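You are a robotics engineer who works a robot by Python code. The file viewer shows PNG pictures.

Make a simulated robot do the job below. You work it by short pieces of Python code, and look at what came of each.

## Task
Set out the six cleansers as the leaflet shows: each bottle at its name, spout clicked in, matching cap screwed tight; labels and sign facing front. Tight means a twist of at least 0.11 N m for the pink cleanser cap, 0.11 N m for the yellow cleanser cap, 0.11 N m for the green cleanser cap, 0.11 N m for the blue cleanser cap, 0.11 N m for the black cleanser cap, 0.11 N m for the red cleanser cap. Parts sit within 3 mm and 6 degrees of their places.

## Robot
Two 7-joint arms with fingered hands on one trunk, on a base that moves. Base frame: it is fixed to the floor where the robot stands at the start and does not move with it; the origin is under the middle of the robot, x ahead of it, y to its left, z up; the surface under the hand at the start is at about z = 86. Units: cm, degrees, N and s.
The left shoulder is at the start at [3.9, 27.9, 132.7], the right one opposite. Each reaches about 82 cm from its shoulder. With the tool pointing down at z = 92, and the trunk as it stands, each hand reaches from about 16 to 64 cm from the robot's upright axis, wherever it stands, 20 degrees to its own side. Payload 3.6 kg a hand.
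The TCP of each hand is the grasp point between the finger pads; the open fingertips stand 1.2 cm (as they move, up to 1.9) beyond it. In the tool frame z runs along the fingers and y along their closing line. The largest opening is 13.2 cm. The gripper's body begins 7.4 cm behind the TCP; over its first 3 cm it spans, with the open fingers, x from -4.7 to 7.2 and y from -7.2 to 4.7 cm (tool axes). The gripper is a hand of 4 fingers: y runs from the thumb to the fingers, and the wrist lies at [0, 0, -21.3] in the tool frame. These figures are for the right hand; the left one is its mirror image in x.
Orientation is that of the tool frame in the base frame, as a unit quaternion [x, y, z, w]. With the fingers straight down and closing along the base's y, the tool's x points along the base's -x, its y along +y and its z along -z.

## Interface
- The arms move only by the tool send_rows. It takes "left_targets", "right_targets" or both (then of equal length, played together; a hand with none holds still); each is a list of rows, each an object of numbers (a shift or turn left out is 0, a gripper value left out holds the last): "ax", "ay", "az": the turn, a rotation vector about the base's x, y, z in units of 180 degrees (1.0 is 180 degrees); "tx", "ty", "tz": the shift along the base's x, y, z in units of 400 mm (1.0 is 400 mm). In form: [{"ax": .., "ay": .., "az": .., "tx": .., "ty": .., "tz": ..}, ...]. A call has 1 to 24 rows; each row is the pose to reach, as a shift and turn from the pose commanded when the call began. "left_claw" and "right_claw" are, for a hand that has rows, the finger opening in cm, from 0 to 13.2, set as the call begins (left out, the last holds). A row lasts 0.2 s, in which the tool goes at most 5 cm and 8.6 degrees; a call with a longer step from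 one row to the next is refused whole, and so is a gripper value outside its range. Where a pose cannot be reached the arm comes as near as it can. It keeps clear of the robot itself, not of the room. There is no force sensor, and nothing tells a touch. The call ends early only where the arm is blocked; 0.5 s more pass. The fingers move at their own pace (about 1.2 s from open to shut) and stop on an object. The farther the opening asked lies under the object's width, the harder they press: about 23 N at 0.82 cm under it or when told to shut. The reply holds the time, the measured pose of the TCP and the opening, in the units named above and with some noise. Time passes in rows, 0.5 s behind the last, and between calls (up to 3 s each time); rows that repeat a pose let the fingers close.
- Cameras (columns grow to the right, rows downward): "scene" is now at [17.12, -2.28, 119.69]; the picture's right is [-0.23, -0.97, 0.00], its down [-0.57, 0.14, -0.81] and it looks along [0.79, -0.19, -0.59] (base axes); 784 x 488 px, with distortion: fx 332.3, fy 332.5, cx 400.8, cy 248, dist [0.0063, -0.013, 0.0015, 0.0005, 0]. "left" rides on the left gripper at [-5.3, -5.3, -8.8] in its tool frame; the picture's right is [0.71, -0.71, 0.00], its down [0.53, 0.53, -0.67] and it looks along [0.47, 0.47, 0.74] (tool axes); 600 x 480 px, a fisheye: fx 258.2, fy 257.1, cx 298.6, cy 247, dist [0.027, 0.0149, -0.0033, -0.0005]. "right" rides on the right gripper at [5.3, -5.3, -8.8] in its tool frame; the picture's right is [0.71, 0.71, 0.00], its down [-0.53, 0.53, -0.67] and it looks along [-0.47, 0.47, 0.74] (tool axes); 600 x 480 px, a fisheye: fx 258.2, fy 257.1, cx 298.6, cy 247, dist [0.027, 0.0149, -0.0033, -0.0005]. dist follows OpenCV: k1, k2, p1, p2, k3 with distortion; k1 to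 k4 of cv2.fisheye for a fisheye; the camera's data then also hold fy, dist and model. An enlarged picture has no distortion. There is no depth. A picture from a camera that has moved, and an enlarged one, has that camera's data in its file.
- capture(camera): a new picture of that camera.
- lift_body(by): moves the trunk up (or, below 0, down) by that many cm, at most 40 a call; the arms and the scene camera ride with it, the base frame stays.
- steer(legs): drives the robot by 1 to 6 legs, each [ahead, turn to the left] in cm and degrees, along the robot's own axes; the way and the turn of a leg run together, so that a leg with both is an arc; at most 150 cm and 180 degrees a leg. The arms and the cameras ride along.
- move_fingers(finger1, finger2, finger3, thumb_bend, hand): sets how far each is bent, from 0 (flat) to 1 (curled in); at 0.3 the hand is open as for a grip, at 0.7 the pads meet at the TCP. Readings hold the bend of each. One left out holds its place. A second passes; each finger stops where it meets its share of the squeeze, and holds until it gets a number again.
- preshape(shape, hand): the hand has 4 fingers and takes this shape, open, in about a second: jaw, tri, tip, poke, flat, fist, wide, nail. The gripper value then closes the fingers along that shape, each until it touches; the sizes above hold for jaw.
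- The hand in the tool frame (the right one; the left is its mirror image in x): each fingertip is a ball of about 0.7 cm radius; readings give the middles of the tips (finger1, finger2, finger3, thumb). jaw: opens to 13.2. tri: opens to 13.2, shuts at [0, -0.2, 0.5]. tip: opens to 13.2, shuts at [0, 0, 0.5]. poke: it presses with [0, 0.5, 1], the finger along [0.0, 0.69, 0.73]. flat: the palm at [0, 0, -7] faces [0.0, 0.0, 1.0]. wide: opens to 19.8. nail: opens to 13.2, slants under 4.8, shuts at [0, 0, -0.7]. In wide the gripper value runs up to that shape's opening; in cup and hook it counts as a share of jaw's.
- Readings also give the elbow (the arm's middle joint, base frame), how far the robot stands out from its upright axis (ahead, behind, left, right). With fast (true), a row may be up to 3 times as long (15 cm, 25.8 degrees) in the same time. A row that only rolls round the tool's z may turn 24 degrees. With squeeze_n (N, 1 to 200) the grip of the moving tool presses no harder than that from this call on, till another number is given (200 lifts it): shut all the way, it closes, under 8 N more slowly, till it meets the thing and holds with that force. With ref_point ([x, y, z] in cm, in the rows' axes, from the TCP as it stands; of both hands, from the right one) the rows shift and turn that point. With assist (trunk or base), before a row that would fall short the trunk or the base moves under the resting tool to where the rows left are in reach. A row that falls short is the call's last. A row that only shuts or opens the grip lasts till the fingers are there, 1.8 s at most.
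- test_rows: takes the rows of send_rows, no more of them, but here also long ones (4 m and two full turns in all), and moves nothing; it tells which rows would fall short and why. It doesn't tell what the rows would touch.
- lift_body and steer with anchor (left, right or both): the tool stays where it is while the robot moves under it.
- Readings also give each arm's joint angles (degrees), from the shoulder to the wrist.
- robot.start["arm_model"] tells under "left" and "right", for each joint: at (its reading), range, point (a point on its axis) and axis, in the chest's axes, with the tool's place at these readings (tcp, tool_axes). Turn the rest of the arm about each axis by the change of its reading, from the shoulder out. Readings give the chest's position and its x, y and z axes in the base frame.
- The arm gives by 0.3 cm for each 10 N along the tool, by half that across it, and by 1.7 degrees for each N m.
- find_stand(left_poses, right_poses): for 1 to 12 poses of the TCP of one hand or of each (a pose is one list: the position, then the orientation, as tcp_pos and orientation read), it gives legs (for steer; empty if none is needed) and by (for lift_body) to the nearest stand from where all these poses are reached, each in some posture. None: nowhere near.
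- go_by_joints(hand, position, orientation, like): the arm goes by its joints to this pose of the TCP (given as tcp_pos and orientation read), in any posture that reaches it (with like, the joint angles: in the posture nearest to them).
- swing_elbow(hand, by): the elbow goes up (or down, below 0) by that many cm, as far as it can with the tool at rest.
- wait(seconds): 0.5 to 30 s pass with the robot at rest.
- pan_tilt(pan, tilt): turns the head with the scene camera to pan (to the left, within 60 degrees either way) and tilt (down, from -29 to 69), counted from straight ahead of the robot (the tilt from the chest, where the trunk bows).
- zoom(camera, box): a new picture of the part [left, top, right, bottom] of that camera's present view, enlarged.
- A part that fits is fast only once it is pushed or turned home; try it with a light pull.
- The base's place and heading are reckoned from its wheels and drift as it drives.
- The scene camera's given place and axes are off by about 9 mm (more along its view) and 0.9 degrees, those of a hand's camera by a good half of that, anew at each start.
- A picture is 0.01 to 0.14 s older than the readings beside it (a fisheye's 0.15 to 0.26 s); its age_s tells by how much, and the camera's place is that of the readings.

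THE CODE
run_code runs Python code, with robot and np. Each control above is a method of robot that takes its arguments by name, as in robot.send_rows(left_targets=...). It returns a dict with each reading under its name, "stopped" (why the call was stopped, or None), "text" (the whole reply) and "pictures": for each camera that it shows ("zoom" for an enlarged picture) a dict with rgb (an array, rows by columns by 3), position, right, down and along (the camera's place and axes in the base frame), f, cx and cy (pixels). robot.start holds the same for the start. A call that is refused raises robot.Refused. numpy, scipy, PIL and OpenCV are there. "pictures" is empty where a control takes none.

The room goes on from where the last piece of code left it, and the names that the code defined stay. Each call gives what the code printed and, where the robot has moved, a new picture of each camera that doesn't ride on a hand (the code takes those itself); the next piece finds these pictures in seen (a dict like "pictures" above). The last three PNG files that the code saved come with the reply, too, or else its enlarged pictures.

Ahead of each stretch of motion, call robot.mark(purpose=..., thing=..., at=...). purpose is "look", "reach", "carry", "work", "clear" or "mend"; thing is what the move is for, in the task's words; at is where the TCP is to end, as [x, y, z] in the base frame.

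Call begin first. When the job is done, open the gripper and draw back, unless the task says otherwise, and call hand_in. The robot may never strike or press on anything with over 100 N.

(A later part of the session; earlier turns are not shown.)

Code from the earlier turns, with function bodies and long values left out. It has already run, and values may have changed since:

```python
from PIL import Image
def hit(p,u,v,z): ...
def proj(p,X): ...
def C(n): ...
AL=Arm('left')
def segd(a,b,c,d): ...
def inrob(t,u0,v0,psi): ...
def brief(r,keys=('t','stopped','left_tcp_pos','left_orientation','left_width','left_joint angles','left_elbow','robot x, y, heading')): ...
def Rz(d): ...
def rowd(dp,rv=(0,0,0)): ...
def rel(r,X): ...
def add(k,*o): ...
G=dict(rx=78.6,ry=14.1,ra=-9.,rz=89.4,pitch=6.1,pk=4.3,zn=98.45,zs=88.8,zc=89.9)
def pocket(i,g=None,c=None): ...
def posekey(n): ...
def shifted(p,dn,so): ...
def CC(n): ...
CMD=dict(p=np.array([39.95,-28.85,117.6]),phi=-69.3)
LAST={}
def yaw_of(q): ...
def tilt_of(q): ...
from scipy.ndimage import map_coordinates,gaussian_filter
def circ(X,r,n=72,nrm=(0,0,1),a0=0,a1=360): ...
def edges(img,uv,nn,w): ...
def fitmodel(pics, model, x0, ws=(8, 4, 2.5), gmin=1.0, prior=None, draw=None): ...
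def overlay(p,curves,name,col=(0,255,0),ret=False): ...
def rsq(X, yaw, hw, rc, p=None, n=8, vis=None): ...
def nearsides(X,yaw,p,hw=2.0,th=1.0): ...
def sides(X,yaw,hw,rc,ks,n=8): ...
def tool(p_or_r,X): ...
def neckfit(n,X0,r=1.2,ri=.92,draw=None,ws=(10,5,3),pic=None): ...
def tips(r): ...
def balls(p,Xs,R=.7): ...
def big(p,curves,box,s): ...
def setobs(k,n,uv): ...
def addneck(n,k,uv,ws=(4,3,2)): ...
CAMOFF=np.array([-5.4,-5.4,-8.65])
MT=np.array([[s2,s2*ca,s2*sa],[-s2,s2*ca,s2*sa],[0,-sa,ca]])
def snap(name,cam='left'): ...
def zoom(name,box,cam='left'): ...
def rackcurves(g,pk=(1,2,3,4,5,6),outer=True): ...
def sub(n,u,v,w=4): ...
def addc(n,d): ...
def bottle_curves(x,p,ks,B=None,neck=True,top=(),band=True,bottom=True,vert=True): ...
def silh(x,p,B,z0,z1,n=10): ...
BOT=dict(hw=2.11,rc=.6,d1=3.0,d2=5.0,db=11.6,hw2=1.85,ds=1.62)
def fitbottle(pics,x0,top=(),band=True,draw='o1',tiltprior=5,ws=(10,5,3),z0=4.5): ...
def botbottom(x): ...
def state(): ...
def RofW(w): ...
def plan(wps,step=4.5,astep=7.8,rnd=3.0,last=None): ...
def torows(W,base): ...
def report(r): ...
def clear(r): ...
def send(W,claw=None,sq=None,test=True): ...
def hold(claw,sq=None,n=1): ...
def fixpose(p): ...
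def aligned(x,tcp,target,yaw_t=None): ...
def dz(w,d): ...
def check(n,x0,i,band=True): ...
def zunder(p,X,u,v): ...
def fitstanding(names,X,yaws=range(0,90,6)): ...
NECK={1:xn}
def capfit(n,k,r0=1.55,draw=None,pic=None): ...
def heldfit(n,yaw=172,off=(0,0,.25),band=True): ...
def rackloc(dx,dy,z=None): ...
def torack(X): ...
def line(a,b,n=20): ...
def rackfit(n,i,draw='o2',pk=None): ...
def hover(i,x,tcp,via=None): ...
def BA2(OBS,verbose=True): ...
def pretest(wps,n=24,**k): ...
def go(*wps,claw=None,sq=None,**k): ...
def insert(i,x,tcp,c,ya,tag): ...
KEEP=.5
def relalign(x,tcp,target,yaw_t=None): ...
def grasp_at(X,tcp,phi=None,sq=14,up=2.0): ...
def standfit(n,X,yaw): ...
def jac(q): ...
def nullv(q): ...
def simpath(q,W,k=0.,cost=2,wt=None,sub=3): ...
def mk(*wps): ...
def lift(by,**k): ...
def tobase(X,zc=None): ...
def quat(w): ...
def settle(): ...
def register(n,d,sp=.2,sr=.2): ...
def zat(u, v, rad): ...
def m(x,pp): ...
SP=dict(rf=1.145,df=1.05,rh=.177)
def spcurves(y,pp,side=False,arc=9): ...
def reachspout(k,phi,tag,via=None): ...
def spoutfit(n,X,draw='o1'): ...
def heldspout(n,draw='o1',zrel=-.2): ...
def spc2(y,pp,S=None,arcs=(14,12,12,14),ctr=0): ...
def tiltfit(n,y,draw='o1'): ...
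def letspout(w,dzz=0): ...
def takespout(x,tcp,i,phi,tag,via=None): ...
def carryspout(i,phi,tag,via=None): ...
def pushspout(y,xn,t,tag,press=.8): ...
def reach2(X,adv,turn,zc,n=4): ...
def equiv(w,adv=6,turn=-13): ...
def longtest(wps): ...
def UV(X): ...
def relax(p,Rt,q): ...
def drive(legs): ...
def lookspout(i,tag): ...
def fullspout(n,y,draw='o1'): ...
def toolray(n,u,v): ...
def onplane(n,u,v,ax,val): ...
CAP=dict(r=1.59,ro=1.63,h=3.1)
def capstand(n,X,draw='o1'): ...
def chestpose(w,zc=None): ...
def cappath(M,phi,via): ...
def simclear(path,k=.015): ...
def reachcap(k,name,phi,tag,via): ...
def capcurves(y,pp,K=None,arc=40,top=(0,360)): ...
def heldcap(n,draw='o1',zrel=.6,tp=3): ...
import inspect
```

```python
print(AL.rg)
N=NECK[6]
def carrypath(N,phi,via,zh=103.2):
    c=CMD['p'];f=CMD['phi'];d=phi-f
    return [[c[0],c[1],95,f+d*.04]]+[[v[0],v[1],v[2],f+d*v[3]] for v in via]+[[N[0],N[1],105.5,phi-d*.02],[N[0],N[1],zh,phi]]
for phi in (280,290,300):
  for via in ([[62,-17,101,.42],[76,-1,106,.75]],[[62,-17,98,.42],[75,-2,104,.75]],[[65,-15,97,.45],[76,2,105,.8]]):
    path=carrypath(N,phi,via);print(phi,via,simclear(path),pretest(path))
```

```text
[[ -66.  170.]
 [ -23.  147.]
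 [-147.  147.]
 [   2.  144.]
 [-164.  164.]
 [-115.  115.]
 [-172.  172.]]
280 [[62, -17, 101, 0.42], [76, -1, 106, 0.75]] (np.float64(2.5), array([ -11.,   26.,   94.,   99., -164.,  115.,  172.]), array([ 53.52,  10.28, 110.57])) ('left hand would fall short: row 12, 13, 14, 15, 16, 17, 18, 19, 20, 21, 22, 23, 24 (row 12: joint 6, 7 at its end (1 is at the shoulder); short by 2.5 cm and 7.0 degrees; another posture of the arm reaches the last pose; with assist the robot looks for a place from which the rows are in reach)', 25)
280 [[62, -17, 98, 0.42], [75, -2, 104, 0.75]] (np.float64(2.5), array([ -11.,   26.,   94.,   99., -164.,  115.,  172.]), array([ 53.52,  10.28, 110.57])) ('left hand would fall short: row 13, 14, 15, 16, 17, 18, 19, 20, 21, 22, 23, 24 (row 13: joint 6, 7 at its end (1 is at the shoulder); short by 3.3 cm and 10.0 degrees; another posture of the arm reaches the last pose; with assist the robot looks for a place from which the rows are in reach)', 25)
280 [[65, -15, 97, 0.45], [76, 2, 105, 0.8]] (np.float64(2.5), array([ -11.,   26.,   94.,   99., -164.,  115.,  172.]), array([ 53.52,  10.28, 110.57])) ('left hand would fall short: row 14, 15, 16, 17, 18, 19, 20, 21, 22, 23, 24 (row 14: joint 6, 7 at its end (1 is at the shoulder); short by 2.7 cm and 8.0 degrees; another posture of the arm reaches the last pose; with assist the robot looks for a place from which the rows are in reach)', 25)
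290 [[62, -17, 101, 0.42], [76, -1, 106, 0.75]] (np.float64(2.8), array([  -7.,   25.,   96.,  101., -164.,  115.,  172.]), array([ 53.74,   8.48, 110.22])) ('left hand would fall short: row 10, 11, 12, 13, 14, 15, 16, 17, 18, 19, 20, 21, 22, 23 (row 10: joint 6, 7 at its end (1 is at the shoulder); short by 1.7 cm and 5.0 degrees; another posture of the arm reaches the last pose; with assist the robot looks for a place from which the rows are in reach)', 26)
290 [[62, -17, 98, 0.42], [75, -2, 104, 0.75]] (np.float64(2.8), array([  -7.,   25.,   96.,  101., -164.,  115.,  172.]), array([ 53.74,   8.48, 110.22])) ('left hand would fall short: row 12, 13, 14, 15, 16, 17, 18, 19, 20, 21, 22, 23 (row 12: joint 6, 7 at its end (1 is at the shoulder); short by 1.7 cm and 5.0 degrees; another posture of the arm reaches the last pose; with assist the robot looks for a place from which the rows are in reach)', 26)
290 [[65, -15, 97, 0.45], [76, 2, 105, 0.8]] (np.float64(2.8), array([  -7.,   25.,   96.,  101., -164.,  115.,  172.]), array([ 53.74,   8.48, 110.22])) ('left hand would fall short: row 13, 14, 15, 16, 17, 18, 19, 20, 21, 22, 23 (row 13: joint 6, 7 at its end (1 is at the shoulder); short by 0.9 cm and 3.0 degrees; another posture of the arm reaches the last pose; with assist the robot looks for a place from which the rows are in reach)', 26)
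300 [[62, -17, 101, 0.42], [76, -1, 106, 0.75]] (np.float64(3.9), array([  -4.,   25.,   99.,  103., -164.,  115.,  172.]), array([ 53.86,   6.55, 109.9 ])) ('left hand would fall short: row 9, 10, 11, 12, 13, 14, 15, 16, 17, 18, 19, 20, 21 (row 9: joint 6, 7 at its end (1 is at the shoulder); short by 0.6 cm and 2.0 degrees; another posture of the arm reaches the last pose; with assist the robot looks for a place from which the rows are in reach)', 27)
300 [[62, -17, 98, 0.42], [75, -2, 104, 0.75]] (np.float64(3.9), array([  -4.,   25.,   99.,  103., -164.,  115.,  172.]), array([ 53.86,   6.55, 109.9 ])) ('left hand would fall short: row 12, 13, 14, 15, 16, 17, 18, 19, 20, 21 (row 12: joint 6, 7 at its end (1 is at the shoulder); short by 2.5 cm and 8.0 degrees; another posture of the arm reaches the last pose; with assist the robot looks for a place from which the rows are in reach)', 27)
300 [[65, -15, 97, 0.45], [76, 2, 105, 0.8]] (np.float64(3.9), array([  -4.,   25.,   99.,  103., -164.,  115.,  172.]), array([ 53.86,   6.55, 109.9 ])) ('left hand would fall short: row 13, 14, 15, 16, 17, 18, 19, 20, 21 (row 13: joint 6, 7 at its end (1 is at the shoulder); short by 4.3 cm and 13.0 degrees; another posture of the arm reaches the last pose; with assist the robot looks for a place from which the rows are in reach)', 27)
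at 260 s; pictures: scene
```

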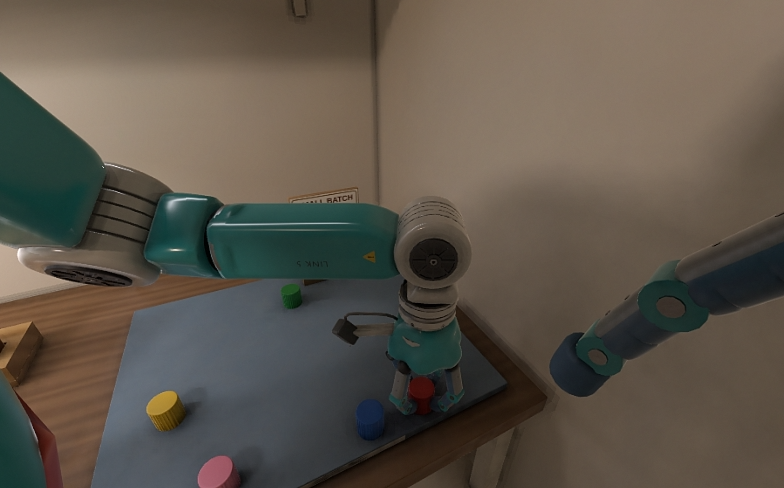

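```python
def qalong(W,k=.015):
    q=np.array(LAST['r']['left_joint angles']);Q=[]
    W=np.r_[[state()],W]
    for i in range(len(W)-1):
        q=simpath(q,W[i:i+2],k);Q.append(q)
    return np.array(Q)
np.set_printoptions(suppress=True,linewidth=150)
for via in ([[62,-17,101,.3],[76,-1,106,.6]],[[62,-17,98,.3],[75,-2,104,.6]]):
    path=carrypath(N,200,via);W=plan(path);Q=qalong(W)
    for w,q in zip(W,Q): print(w[:4].round(0),q.round(),round(q[6]-w[3]))
    print(simclear(path),pretest(path))
```

```text
[ 40. -32.  92. 106.] [  19.   37.  -39.  105. -139.   94.  145.] 38
[ 41. -31.  95. 110.] [  19.   40.  -36.  111. -136.   99.  149.] 39
[ 45. -29.  96. 114.] [  14.   46.  -32.  116. -133.   98.  152.] 37
[ 48. -26.  97. 118.] [   8.   53.  -27.  120. -130.   96.  153.] 35
[ 52. -24.  98. 122.] [   2.   59.  -21.  123. -126.   93.  153.] 31
[ 55. -22.  99. 126.] [  -6.   65.  -15.  124. -122.   88.  153.] 27
[ 59. -19. 100. 130.] [ -14.   71.   -7.  124. -117.   83.  152.] 22
[ 62. -16. 101. 135.] [ -25.   75.    2.  122. -113.   78.  151.] 16
[ 65. -13. 102. 140.] [ -38.   76.   13.  121. -109.   75.  149.] 9
[ 68. -10. 103. 146.] [ -48.   73.   24.  119. -107.   75.  147.] 1
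[ 71.  -7. 104. 152.] [ -55.   70.   32.  117. -104.   75.  144.] -8
[ 74.  -4. 105. 157.] [ -59.   67.   38.  113. -102.   76.  141.] -17
[ 76.   0. 106. 164.] [ -63.   63.   43.  109. -100.   77.  139.] -25
[ 77.   3. 106. 172.] [ -66.   60.   45.  107. -100.   76.  141.] -31
[ 77.   7. 106. 180.] [ -66.   55.   48.  106. -101.   78.  143.] -37
[ 78.  10. 106. 187.] [ -66.   50.   50.  103. -102.   80.  144.] -44
[ 78.  13. 105. 194.] [ -66.   47.   52.  100. -103.   81.  145.] -50
[ 79.  15. 105. 199.] [ -66.   45.   52.   98. -103.   81.  146.] -53
[ 79.  15. 103. 200.] [ -66.   45.   50.   97. -104.   79.  147.] -53
(np.float64(12.9), array([ -66.,   45.,   50.,   97., -104.,   79.,  147.]), array([ 54.34,  29.48, 130.84])) ('every row is in reach', 19)
[ 40. -32.  92. 106.] [  19.   37.  -39.  105. -139.   94.  145.] 38
[ 41. -31.  95. 110.] [  19.   40.  -36.  111. -136.   98.  149.] 39
[ 45. -29.  96. 114.] [  14.   46.  -32.  116. -134.   97.  151.] 37
[ 48. -26.  96. 118.] [   8.   52.  -28.  119. -131.   94.  152.] 34
[ 52. -24.  97. 122.] [   2.   58.  -23.  121. -128.   91.  153.] 30
[ 55. -22.  97. 126.] [  -5.   64.  -17.  121. -124.   86.  152.] 26
[ 59. -19.  98. 130.] [ -13.   69.  -11.  121. -120.   81.  151.] 21
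[ 62. -16.  98. 135.] [ -23.   73.   -4.  120. -116.   76.  150.] 16
[ 65. -13.  99. 140.] [ -34.   76.    6.  119. -112.   72.  150.] 10
[ 68. -10. 101. 146.] [ -45.   75.   16.  118. -109.   70.  149.] 3
[ 71.  -7. 102. 152.] [ -54.   72.   26.  115. -106.   70.  146.] -6
[ 73.  -4. 103. 158.] [ -59.   69.   33.  112. -103.   71.  144.] -15
[ 75.  -0. 104. 165.] [ -64.   66.   38.  109. -101.   71.  143.] -23
[ 76.   3. 104. 173.] [ -66.   61.   42.  108. -100.   72.  144.] -29
[ 77.   7. 105. 180.] [ -66.   55.   45.  106. -101.   76.  144.] -36
[ 78.  10. 105. 188.] [ -66.   50.   49.  104. -102.   79.  145.] -43
[ 78.  13. 105. 194.] [ -66.   47.   52.  101. -103.   81.  145.] -49
[ 79.  15. 104. 199.] [ -66.   45.   52.   98. -103.   81.  146.] -53
[ 79.  15. 103. 200.] [ -66.   45.   50.   97. -104.   79.  147.] -53
(np.float64(12.4), array([ -66.,   45.,   50.,   97., -104.,   79.,  147.]), array([ 54.35,  29.48, 130.86])) ('every row is in reach', 19)
at 260 s; pictures: scene
```

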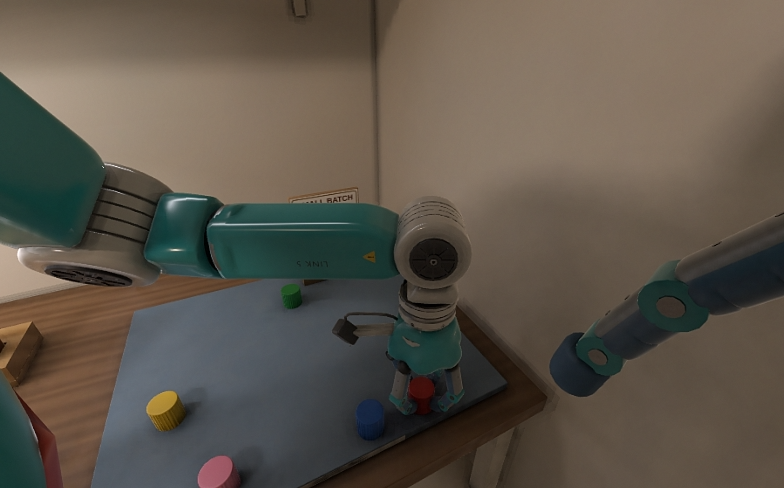

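```python
for phi in (215,220,225,230):
  for via in ([[60,-19,104,.3],[76,-1,107,.6]],[[62,-17,101,.3],[76,-1,106,.6]],[[58,-14,104,.3],[73,3,107,.6]]):
    path=carrypath(N,phi,via);print(phi,via,simclear(path),pretest(path))
```

```text
215 [[60, -19, 104, 0.3], [76, -1, 107, 0.6]] (np.float64(13.5), array([ -66.,   45.,   50.,   97., -104.,   79.,  162.]), array([ 54.32,  29.47, 130.78])) ('every row is in reach', 20)
215 [[62, -17, 101, 0.3], [76, -1, 106, 0.6]] (np.float64(12.7), array([ -66.,   45.,   50.,   97., -104.,   79.,  162.]), array([ 54.33,  29.47, 130.8 ])) ('every row is in reach', 20)
215 [[58, -14, 104, 0.3], [73, 3, 107, 0.6]] (np.float64(12.1), array([ -65.,   45.,   50.,   97., -104.,   79.,  162.]), array([ 54.29,  29.46, 130.68])) ('every row is in reach', 20)
220 [[60, -19, 104, 0.3], [76, -1, 107, 0.6]] (np.float64(13.3), array([ -66.,   45.,   50.,   97., -104.,   79.,  167.]), array([ 54.31,  29.47, 130.76])) ('every row is in reach', 20)
220 [[62, -17, 101, 0.3], [76, -1, 106, 0.6]] (np.float64(12.5), array([ -66.,   45.,   50.,   97., -104.,   79.,  167.]), array([ 54.32,  29.47, 130.77])) ('every row is in reach', 20)
220 [[58, -14, 104, 0.3], [73, 3, 107, 0.6]] (np.float64(11.9), array([ -65.,   45.,   50.,   97., -104.,   79.,  167.]), array([ 54.28,  29.46, 130.66])) ('every row is in reach', 20)
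225 [[60, -19, 104, 0.3], [76, -1, 107, 0.6]] (np.float64(13.2), array([ -66.,   45.,   50.,   97., -104.,   79.,  172.]), array([ 54.31,  29.47, 130.76])) ('every row is in reach', 21)
225 [[62, -17, 101, 0.3], [76, -1, 106, 0.6]] (np.float64(12.3), array([ -66.,   45.,   50.,   97., -104.,   79.,  172.]), array([ 54.31,  29.47, 130.75])) ('every row is in reach', 20)
225 [[58, -14, 104, 0.3], [73, 3, 107, 0.6]] (np.float64(11.9), array([ -65.,   45.,   50.,   97., -104.,   79.,  172.]), array([ 54.28,  29.46, 130.65])) ('every row is in reach', 21)
230 [[60, -19, 104, 0.3], [76, -1, 107, 0.6]] (np.float64(13.1), array([ -62.,   43.,   52.,   97., -107.,   83.,  172.]), array([ 53.72,  29.2 , 128.71])) ('every row is in reach', 21)
230 [[62, -17, 101, 0.3], [76, -1, 106, 0.6]] (np.float64(12.3), array([ -62.,   43.,   52.,   97., -107.,   83.,  172.]), array([ 53.73,  29.21, 128.75])) ('every row is in reach', 21)
230 [[58, -14, 104, 0.3], [73, 3, 107, 0.6]] (np.float64(11.8), array([ -62.,   42.,   53.,   97., -108.,   84.,  172.]), array([ 53.67,  29.17, 128.54])) ('every row is in reach', 21)
at 260 s; pictures: scene
```

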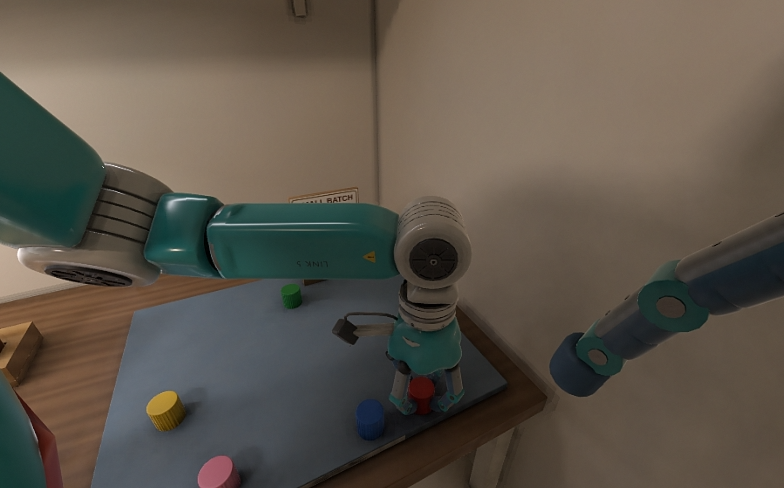

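```python
robot.mark(purpose='carry',thing='red cleanser cap',at=[78.5,14.9,100.5])
path=carrypath(N,215,[[60,-19,104,.3],[76,-1,107,.6]])
go(*path);settle();snap('K2');y,tcp=heldcap('K3');zoom('K4',[215,85,385,255])
```

```text
t 265.4 stop None cmd [ 78.51  14.9  103.2  215.     0.     0.  ] err [ 0.01 -0.14  0.05] rot [-0.18 -0.18  0.06] w 2.86 
   q [-51.8, 35.1, 61.4, 97.8, -117.4, 96.0, 155.3] elb [52.77, 27.11, 122.72] clr 11.0
settled err [ 0.07 -0.09  0.05] w 2.86
held cap [ 78.56  14.66 103.91   0.05   1.46] 0.84 rel [-0.02 -0.04  0.69]
at 266 s; pictures: scene, K3.png, o1.png, K4.png
```

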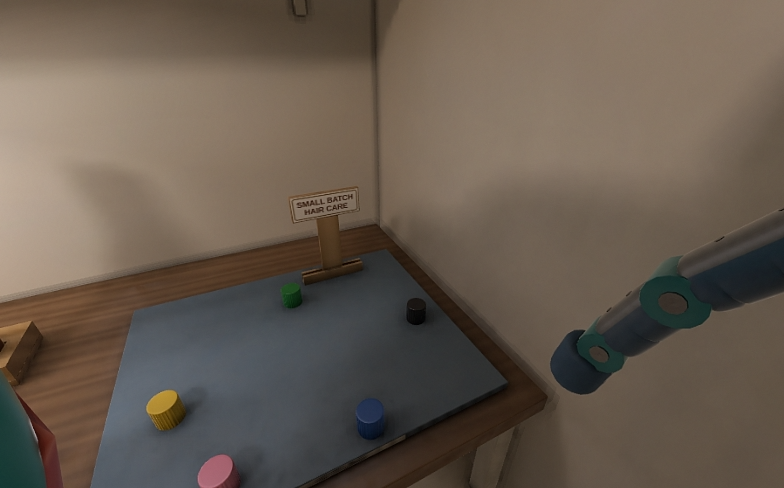

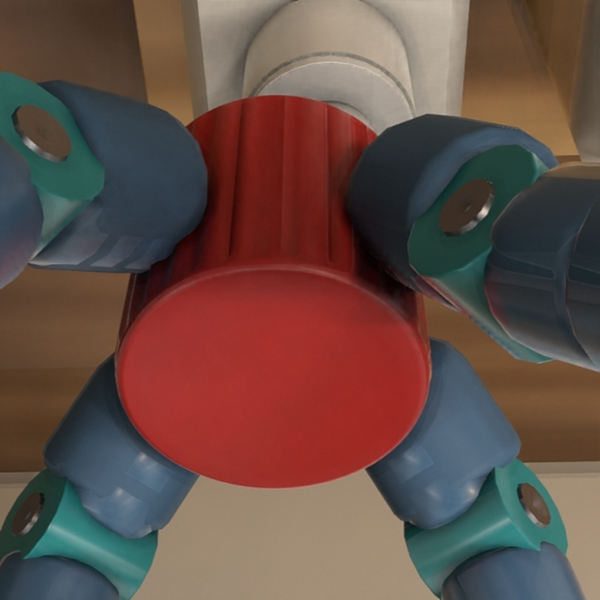

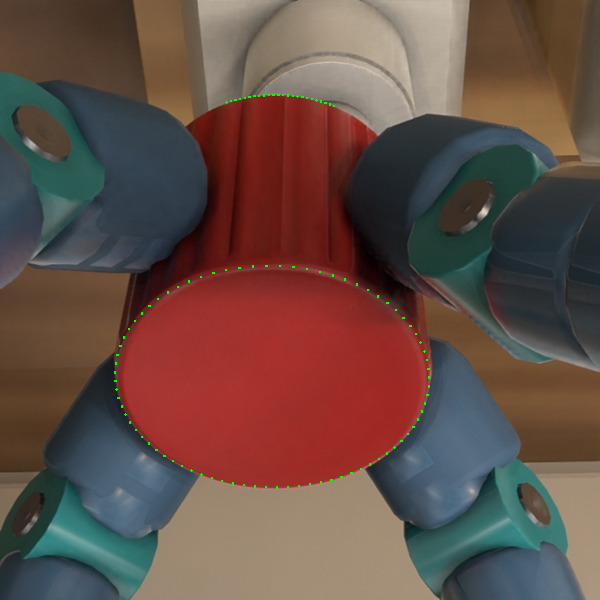

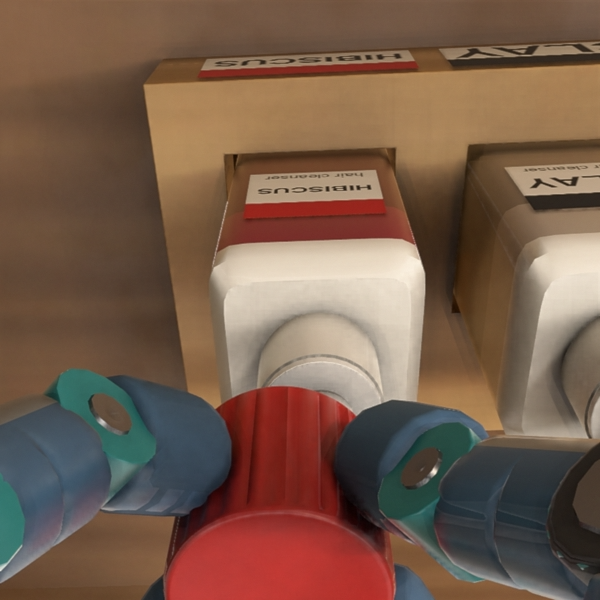

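```python
print(SP)
def neckcurves(x,pp,arc=50,shoulder=True):
    X=x[:3];b=np.degrees(np.arctan2(*(pp['position']-X)[1::-1]))
    cs=[circ(X-[0,0,BOT['ds']],1.2,30,a0=b-arc-15,a1=b+arc+15),circ(X,1.2,30,a0=b-arc,a1=b+arc)]
    return cs
zoom('K5',[250,130,360,225]);p=C('K5')
x0=np.array([78.55,15.15,98.97])
overlay(p,neckcurves(x0,p)+bottle_curves(np.r_[x0,171.8,0,0],p,[0],neck=False,top=(0,1,3)),'o1')
p=C('K4');overlay(p,neckcurves(x0,p)+bottle_curves(np.r_[x0,171.8,0,0],p,[0],neck=False,top=(0,1,3))+silh(np.r_[x0,171.8,0,0],p,BOT,4.5,9),'o2')
```

```text
{'rf': 1.145, 'df': 1.1, 'rh': 0.18, 'rt': 0.4, 'dl': np.float64(1.2927212591772372), 'rp': 0.82, 'dp': np.float64(2.007521437627773)}
at 266 s; pictures: K5.png, o1.png, o2.png
```

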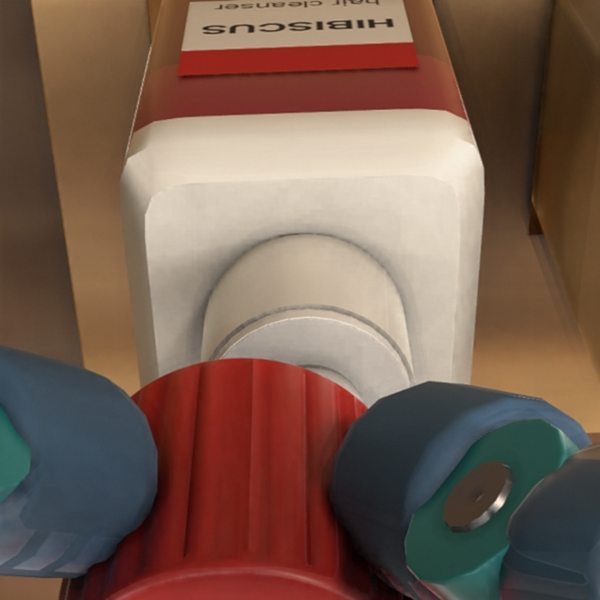

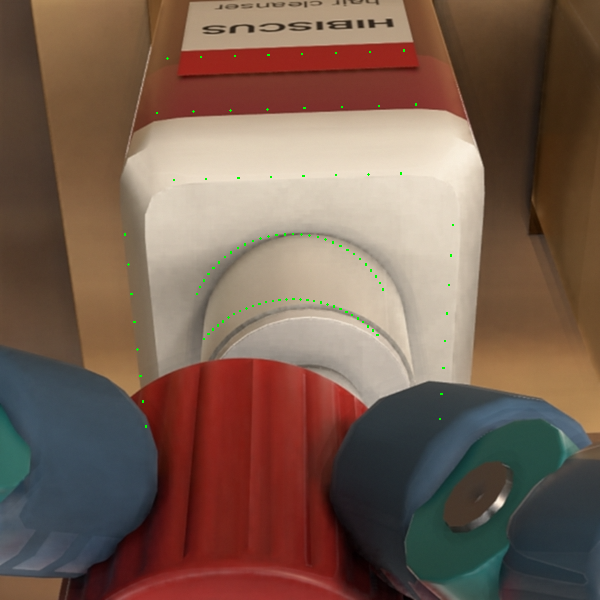

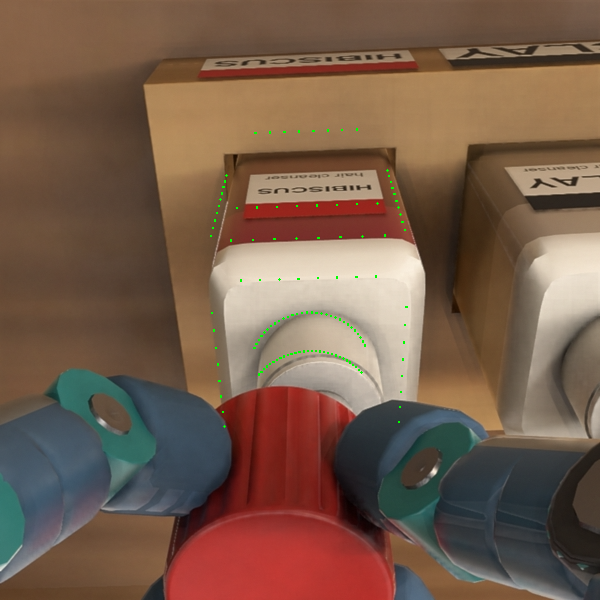

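```python
def bcurves(x,pp,ks=(0,),top=(0,1,3),arc=50,flange=True):
    X=x[:3];b=np.degrees(np.arctan2(*(pp['position']-X)[1::-1]))
    cs=[circ(X-[0,0,BOT['ds']],1.2,36,a0=b-arc-15,a1=b+arc+15)]
    if flange: cs.append(circ(X+[0,0,x[4]],1.145,30,a0=b-arc+8,a1=b+arc-8))
    cs+=sides(X-[0,0,BOT['d1']],x[3],BOT['hw'],.6,ks,n=14)
    if top: cs+=sides(X-[0,0,BOT['ds']],x[3],BOT['hw2'],.6,top,n=14)
    return cs
p=C('K5')
for zp in (.05,9):
    x,i=fitmodel([p],lambda x,pp:bcurves(x,pp),[78.58,15.3,98.97,171.8,.15],ws=(8,5,3),gmin=.4,prior=[9,9,zp,9,.1],draw='o1');print(x,i,x[:3]-p['tcp'])
print(p['tcp'],y)
for k in range(2):
    y,tcp=heldcap('K3',draw='o2')
```

```text
[ 78.77  15.28  98.52 172.13   0.15] 0.87 [ 0.19  0.59 -4.71]
[ 78.77  15.28  98.52 172.13   0.15] 0.89 [ 0.19  0.59 -4.71]
[ 78.58  14.69 103.22] [ 78.56  14.66 103.91   0.05   1.46]
held cap [ 78.57  14.65 103.91   0.22   1.53] 0.84 rel [-0.02 -0.04  0.69]
held cap [ 78.56  14.66 103.91   0.09   1.48] 0.84 rel [-0.02 -0.04  0.69]
at 266 s; pictures: o1.png, K3.png, o2.png
```

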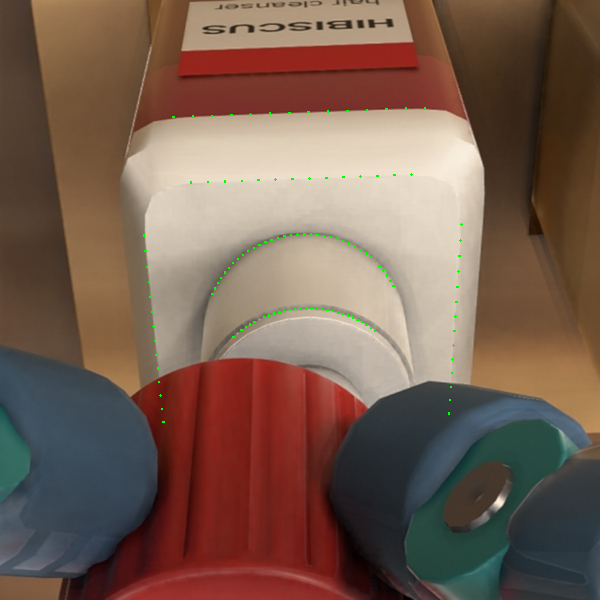

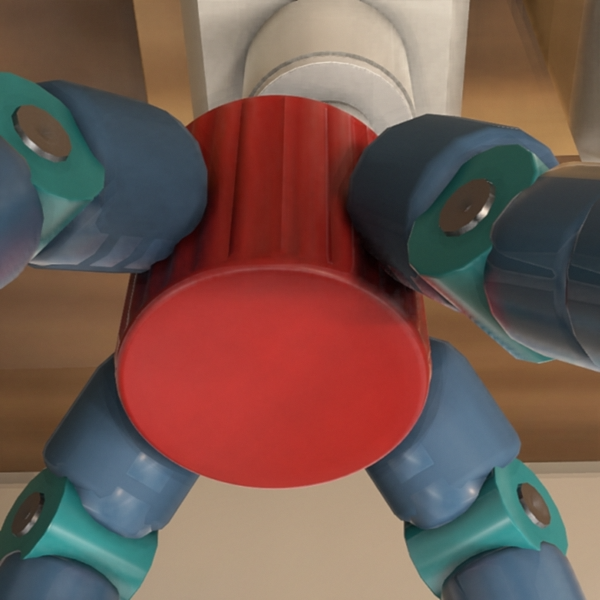

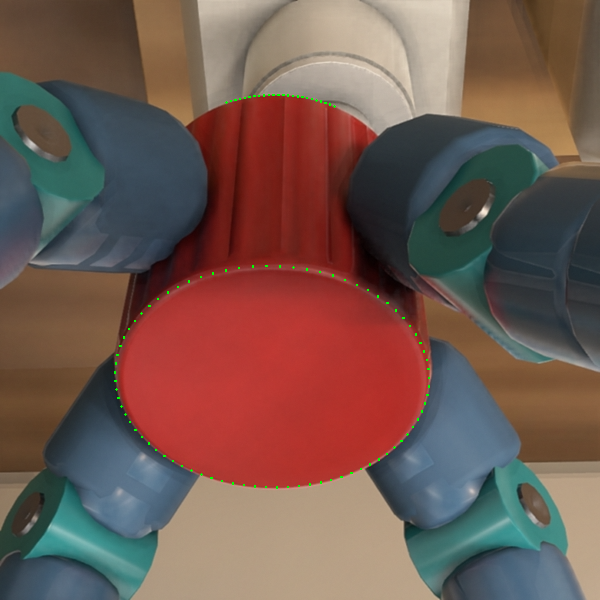

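```python
def neckat(n,X0,yaw=171.8,z=98.97,ks=None,top=None,flange=True,draw='o1',arc=50,ws=(10,5,3)):
    p=C(n);X0=np.array(X0,float)
    if ks is None: ks=nearsides(X0,yaw,p)
    if top is None: top=[k for k in range(4) if (p['position']-X0)[:2]@[np.cos(np.radians(yaw+90*k)),np.sin(np.radians(yaw+90*k))]>-3]
    def m(v,pp):
        X=np.array([v[0],v[1],z]);b=np.degrees(np.arctan2(*(pp['position']-X)[1::-1]))
        cs=[circ(X-[0,0,BOT['ds']],1.2,36,a0=b-arc-15,a1=b+arc+15)] if arc else []
        if flange: cs.append(circ(X+[0,0,v[4]],1.145,30,a0=b-arc+8,a1=b+arc-8))
        cs+=sides(X-[0,0,BOT['d1']],v[2],BOT['hw'],.6,ks,n=14)+sides(X-[0,0,BOT['ds']],v[2],v[3],.6,top,n=14)
        return cs
    v,i=fitmodel([p],m,[X0[0],X0[1],yaw,1.81,.12],ws=ws,gmin=.4,prior=[9,9,9,.05,.1],draw=draw);print('neck',v,i);return np.array([v[0],v[1],z]),v[2],p['tcp']
Xn,yw,tcp=neckat('K5',[78.52,15.3])if False else neckat('K5',[78.52,15.3,98.97])
d=Xn-(y[:3]+[-.04,0,0]);print(d)
w=state();w[:2]+=d[:2];w1=w.copy();w1[2]=103.0;w[2]=101.6
go(w1,w,last=.2,rnd=.5);settle();y,tcp=heldcap('K6',draw='o2');zoom('K7',[250,130,360,225]);Xn,yw,tcp=neckat('K7',Xn,flange=False,arc=25);print(Xn-y[:3])
```

```text
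neck [ 78.54  15.31 172.18   1.79   0.18] 0.84
[ 0.02  0.66 -4.94]
t 266.8 stop None cmd [ 78.53  15.56 101.6  215.     0.     0.  ] err [-0.03 -0.12 -0.04] rot [-0.18 -0.18  0.06] w 2.84 
   q [-51.2, 34.2, 60.0, 95.9, -118.6, 93.9, 153.6] elb [52.11, 27.17, 122.12] clr 10.0
settled err [-0.03 -0.13 -0.03] w 2.87
held cap [ 78.61  15.3  102.29  -0.18   1.46] 0.78 rel [-0.03 -0.02  0.71]
neck [ 78.58  15.36 172.27   1.84   0.12] 0.7
[-0.03  0.06 -3.32]
at 267 s; pictures: scene, o2.png, K7.png, o1.png
```

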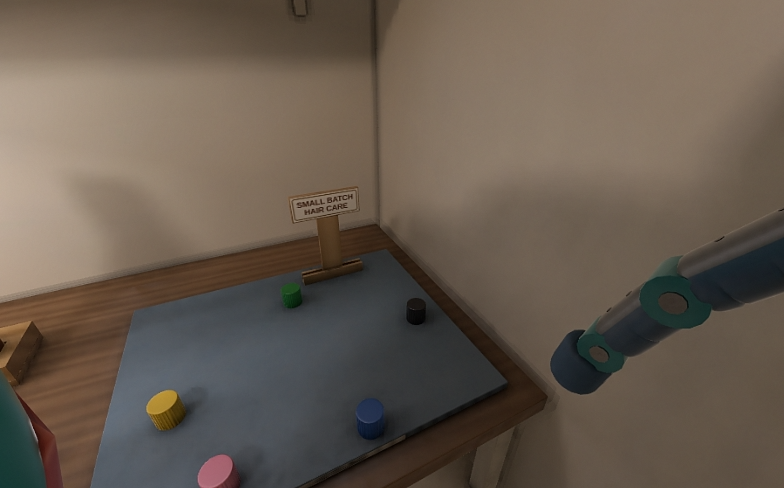

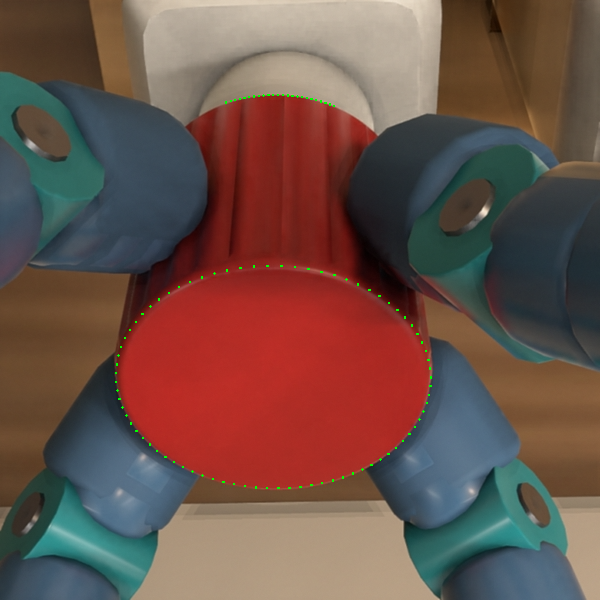

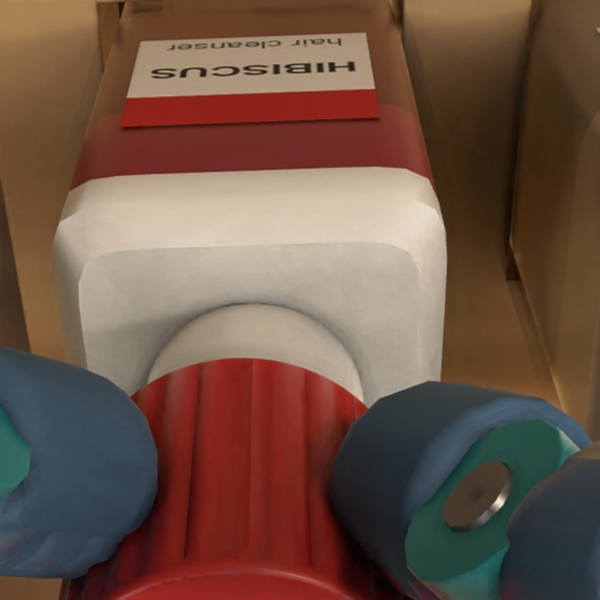

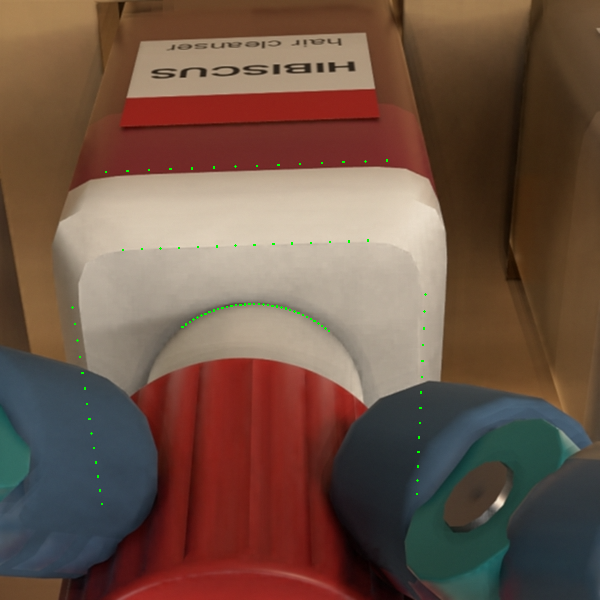

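```python
def m2(v,pp):
    X=v[:3];b=np.degrees(np.arctan2(*(pp['position']-X)[1::-1]));yaw=v[3]
    cs=[circ(X-[0,0,BOT['ds']],1.2,50,a0=b-48,a1=b+48)]
    cs+=sides(X-[0,0,BOT['d1']],yaw,BOT['hw'],.6,[0],n=14)+sides(X-[0,0,BOT['ds']],yaw,v[4],.6,[0],n=14)
    s=sides(X-[0,0,BOT['ds']],yaw,v[4],.6,[1,3],n=30)
    cs+=[c[np.argsort(np.linalg.norm(c-pp['position'],axis=1))[:8]] for c in s]
    cs+=silh(np.r_[X,yaw,0,0],pp,BOT,3.3,7,20)
    return cs
for n in ('K5','K7'):
    p=C(n)
    for z0 in (98.97,98.6):
        X0=hit(p,*proj(p,Xn if n=='K7' else np.array([78.54,15.31,98.97])),z0)
        v,i=fitmodel([p],m2,[*X0,172,1.83],ws=(8,5,3),gmin=.4,draw='o1' if n=='K5' else 'o2');print(n,v,i,p['tcp'])
```

```text
K5 [ 78.6   15.3   98.83 172.19   1.8 ] 0.77 [ 78.58  14.69 103.22]
K5 [ 78.66  15.31  98.8  172.46   1.82] 0.73 [ 78.58  14.69 103.22]
K7 [ 78.65  15.35  98.81 172.13   1.85] 0.7 [ 78.64  15.32 101.58]
K7 [ 78.65  15.35  98.81 172.1    1.84] 0.7 [ 78.64  15.32 101.58]
at 267 s; pictures: o1.png, o2.png
```

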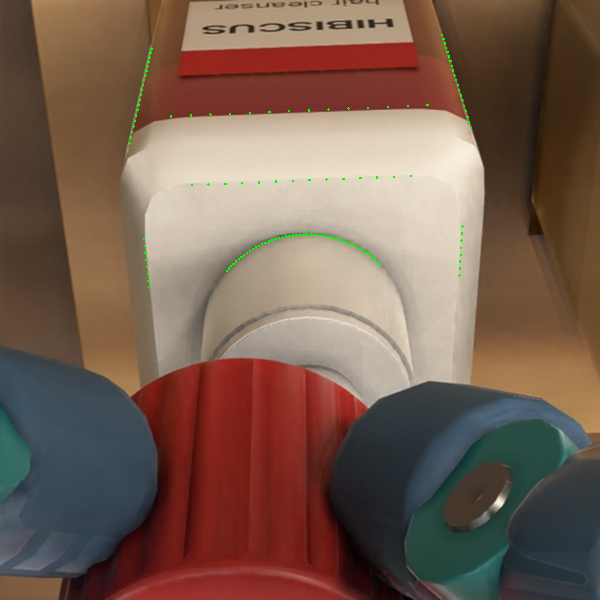

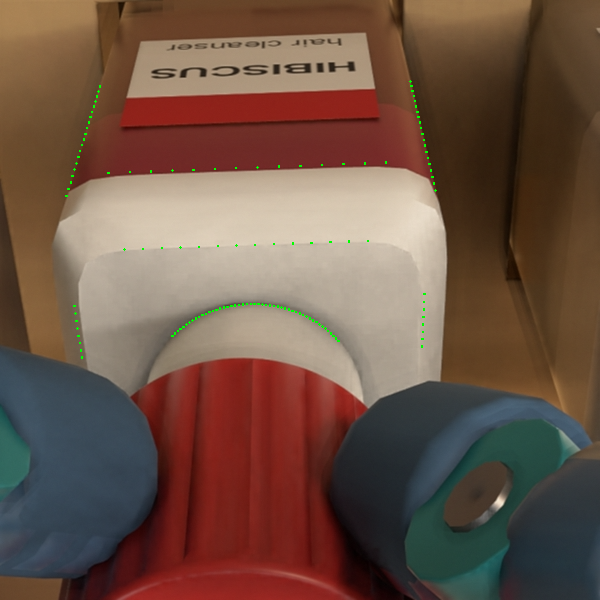

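```python
def meas(n=6):
    E=[]
    for k in range(n):
        p=robot.capture(camera='left');pp=p['pictures']['left'];M=np.stack([pp['right'],pp['down'],pp['along']],1);Rtc=M@MT.T
        E.append(np.array(pp['position'])-Rtc@CAMOFF)
        if k==0: print([k for k in p.keys()][:6])
    return np.array(E)
w=state();w[:2]+=[.06,.05];w[2]=100.3
go(w,last=.15,step=2);settle();y,tcp=heldcap('K8',draw='o2');zoom('K9',[250,130,360,225])
print(meas(3)-CMD['p'])
```

```text
t 268.4 stop None cmd [ 78.59  15.61 100.3  215.     0.     0.  ] err [ 0.04 -0.22  0.03] rot [-0.18 -0.18  0.06] w 2.88 
   q [-50.4, 33.8, 58.8, 94.4, -119.6, 92.5, 152.8] elb [52.1, 26.75, 122.1] clr 9.5
settled err [ 0.01 -0.23  0.03] w 2.87
held cap [ 78.61  15.28 101.09  -0.53   0.51] 0.8 rel [-0.1  -0.01  0.78]
['stopped', 'text', 'taken', 'pictures']
[[ 0.21 -0.42 -0.01]
 [ 0.21 -0.42 -0.01]
 [ 0.21 -0.42 -0.01]]
at 269 s; pictures: scene, K8.png, o2.png, K9.png
```

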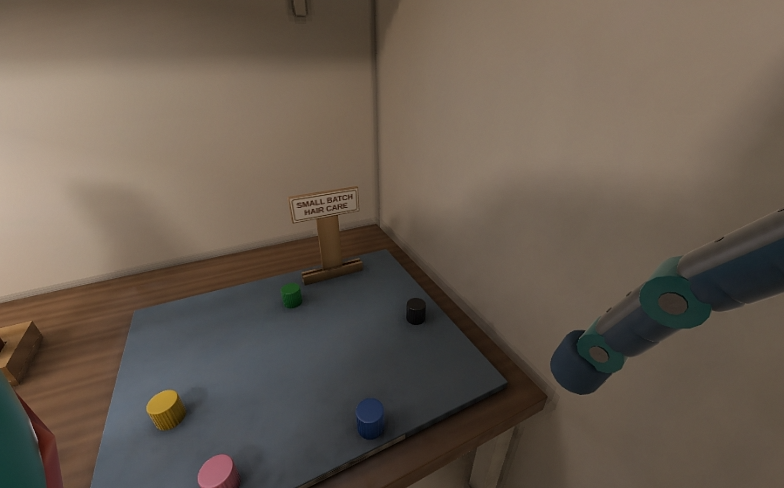

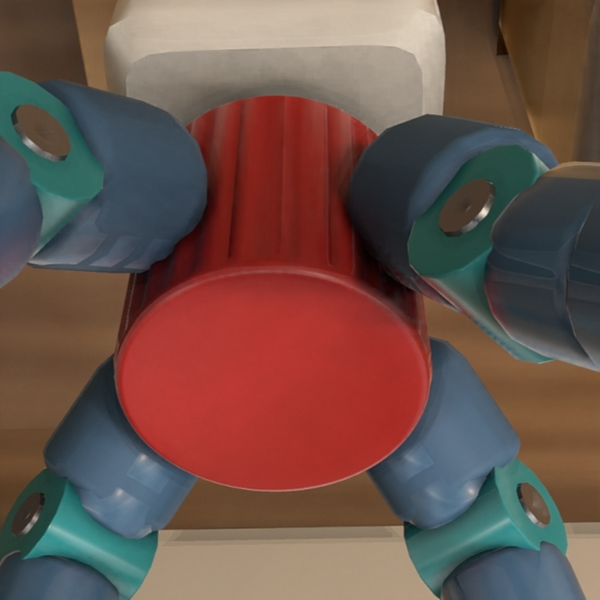

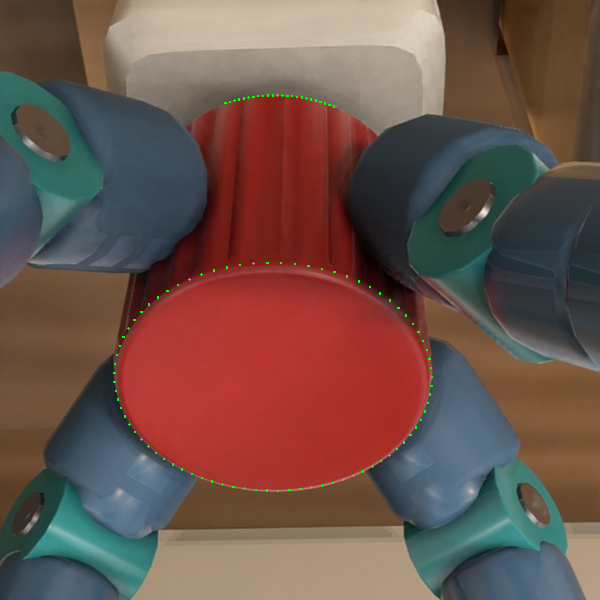

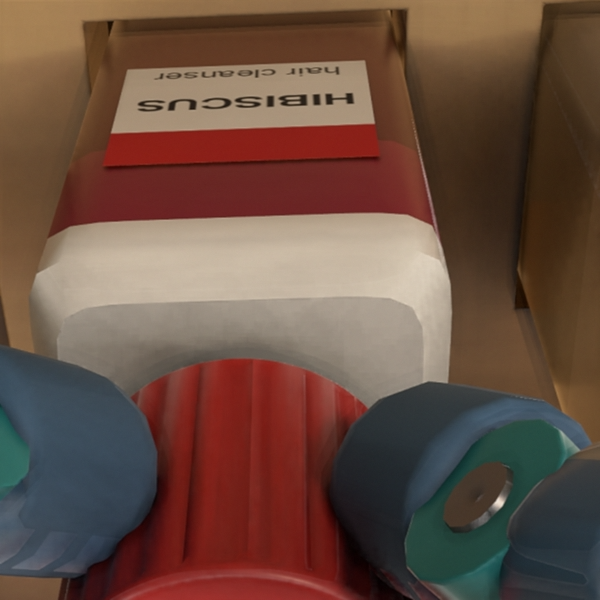

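```python
robot.mark(purpose='work',thing='red cleanser cap',at=[78.6,15.5,99.8])
def twistrows(d,feed=0,dxy=(0,0),amax=18,a0=6,aend=5):
    a=abs(d)
    for n in range(1,60):
        i=np.arange(n);v=np.minimum(amax,np.minimum(a0*(i+1),aend*(n-i)))
        if v.sum()>=a: break
    S=np.cumsum(v)/v.sum();w=state()
    return np.array([w+[dxy[0]*s,dxy[1]*s,-feed*s,d*s,0,0] for s in S])
w=dz(state(),-.15);W=twistrows(-125,.12);W[:,2]-=.15;W=np.r_[[w],W];print(W[:,2:4].T)
try:
    send(W)
except robot.Refused as e: print('refused',e)
```

```text
[[100.15 100.14 100.13 100.12 100.1  100.09 100.07 100.06 100.04 100.03 100.03]
 [215.   209.57 198.7  182.39 166.09 149.78 133.48 117.17 103.59  94.53  90.  ]]
t 271.7 stop None cmd [ 78.59  15.61 100.03  90.     0.     0.  ] err [-0.06 -0.24  0.2 ] rot [ 0.08  0.41 -0.16] w 2.99 
   q [-54.0, 36.5, 55.2, 94.0, -115.7, 88.6, 29.9] elb [52.31, 27.39, 123.92] clr 10.5
at 272 s; pictures: scene
```

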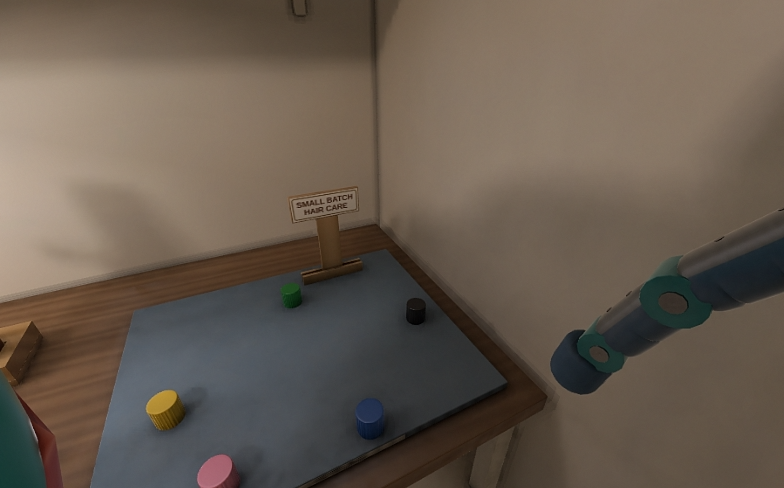

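```python
snap('K10');y,tcp=heldcap('K11',draw='o2');zoom('K12',[215,110,385,280]);print(LAST['r']['left_fingertips'])
Image.open('K11.png').save('K11.png');Image.open('K10.png').save('K10.png')
```

```text
held cap [ 78.64  15.36 101.01  -0.84  -0.55] 0.85 rel [0.02 0.09 0.79]
[[-2.07, 0.01, 0.48], [0.0, 1.97, 0.49], [1.83, -0.03, 0.47], [-0.01, -1.9, 0.46]]
at 272 s; pictures: K12.png, K11.png, K10.png
```

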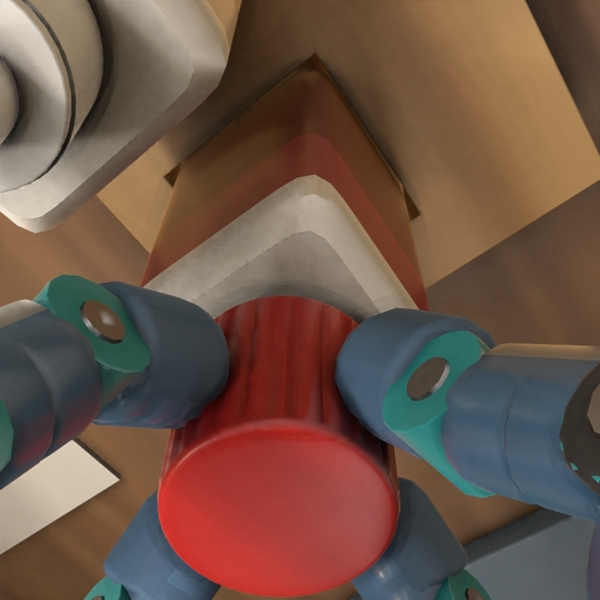

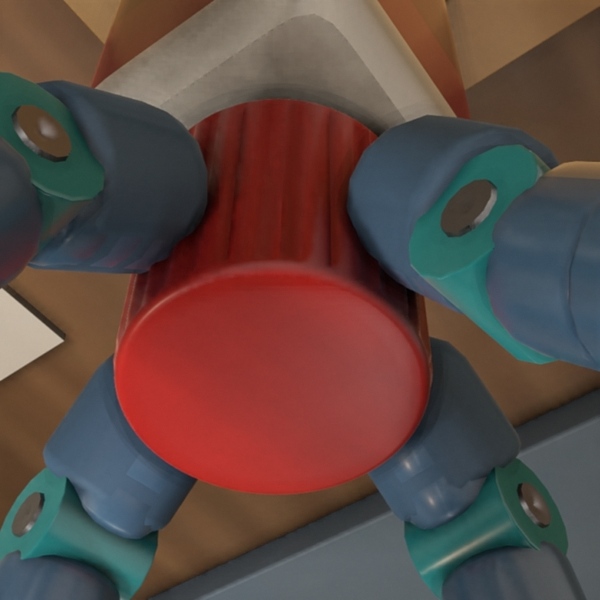

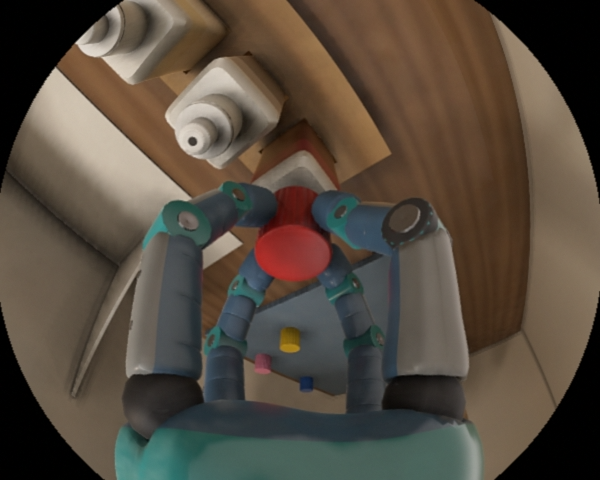

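```python
def unwrap(n,y=None,amax=32):
    p=C(n);Rt=p['Rt'];tcp=p['tcp']
    top=tcp+Rt@np.array([0,0,-.76]) if y is None else y[:3]
    b=np.degrees(np.arctan2(*(p['position']-top)[1::-1]));A=np.arange(-amax,amax+.01,.25);H=np.arange(.3,2.8,.02)
    X=np.stack([np.c_[1.61*np.cos(np.radians(b+A)),1.61*np.sin(np.radians(b+A)),-h*np.ones_like(A)]+top for h in H])
    uv=proj(p,X.reshape(-1,3)).reshape(len(H),len(A),2);img=np.asarray(p['rgb']).astype(float)
    return np.stack([map_coordinates(img[...,c],[uv[...,1],uv[...,0]],order=1) for c in range(3)],-1)
def ribs(names,out='ribs'):
    U=[unwrap(n) for n in names];U=[np.clip((u/ (u.mean()+1e-6)),0,9) for u in U]
    rows=[]
    for u in U:
        g=u.mean(2);g=g/gaussian_filter(g,(6,30));rows.append(np.clip(128+(g-1)*500,0,255));rows.append(np.full((4,g.shape[1]),255))
    im=Image.fromarray(np.concatenate(rows).astype(np.uint8));im=im.resize((im.width*3,im.height),Image.BICUBIC);im.save(out+'.png')
send(twistrows(-192,.10));y,tcp=heldcap('K13',draw='o2');zoom('K14',[215,110,385,280]);ribs(['K3','K8','K11','K13']);Image.open('K13.png').save('K13.png')
```

```text
t 274.9 stop None cmd [  78.59   15.61   99.93 -102.      0.      0.  ] err [-0.08 -0.14  0.06] rot [-0.45 -0.36 -0.18] w 2.94 
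   q [-57.8, 38.7, 51.8, 94.1, -112.0, 83.2, -160.2] elb [52.83, 28.43, 125.45] clr 11.2
held cap [ 78.58  15.33 100.79  -0.53   1.45] 0.87 rel [-0.03 -0.08  0.76]
at 275 s; pictures: scene, K14.png, ribs.png, K13.png
```

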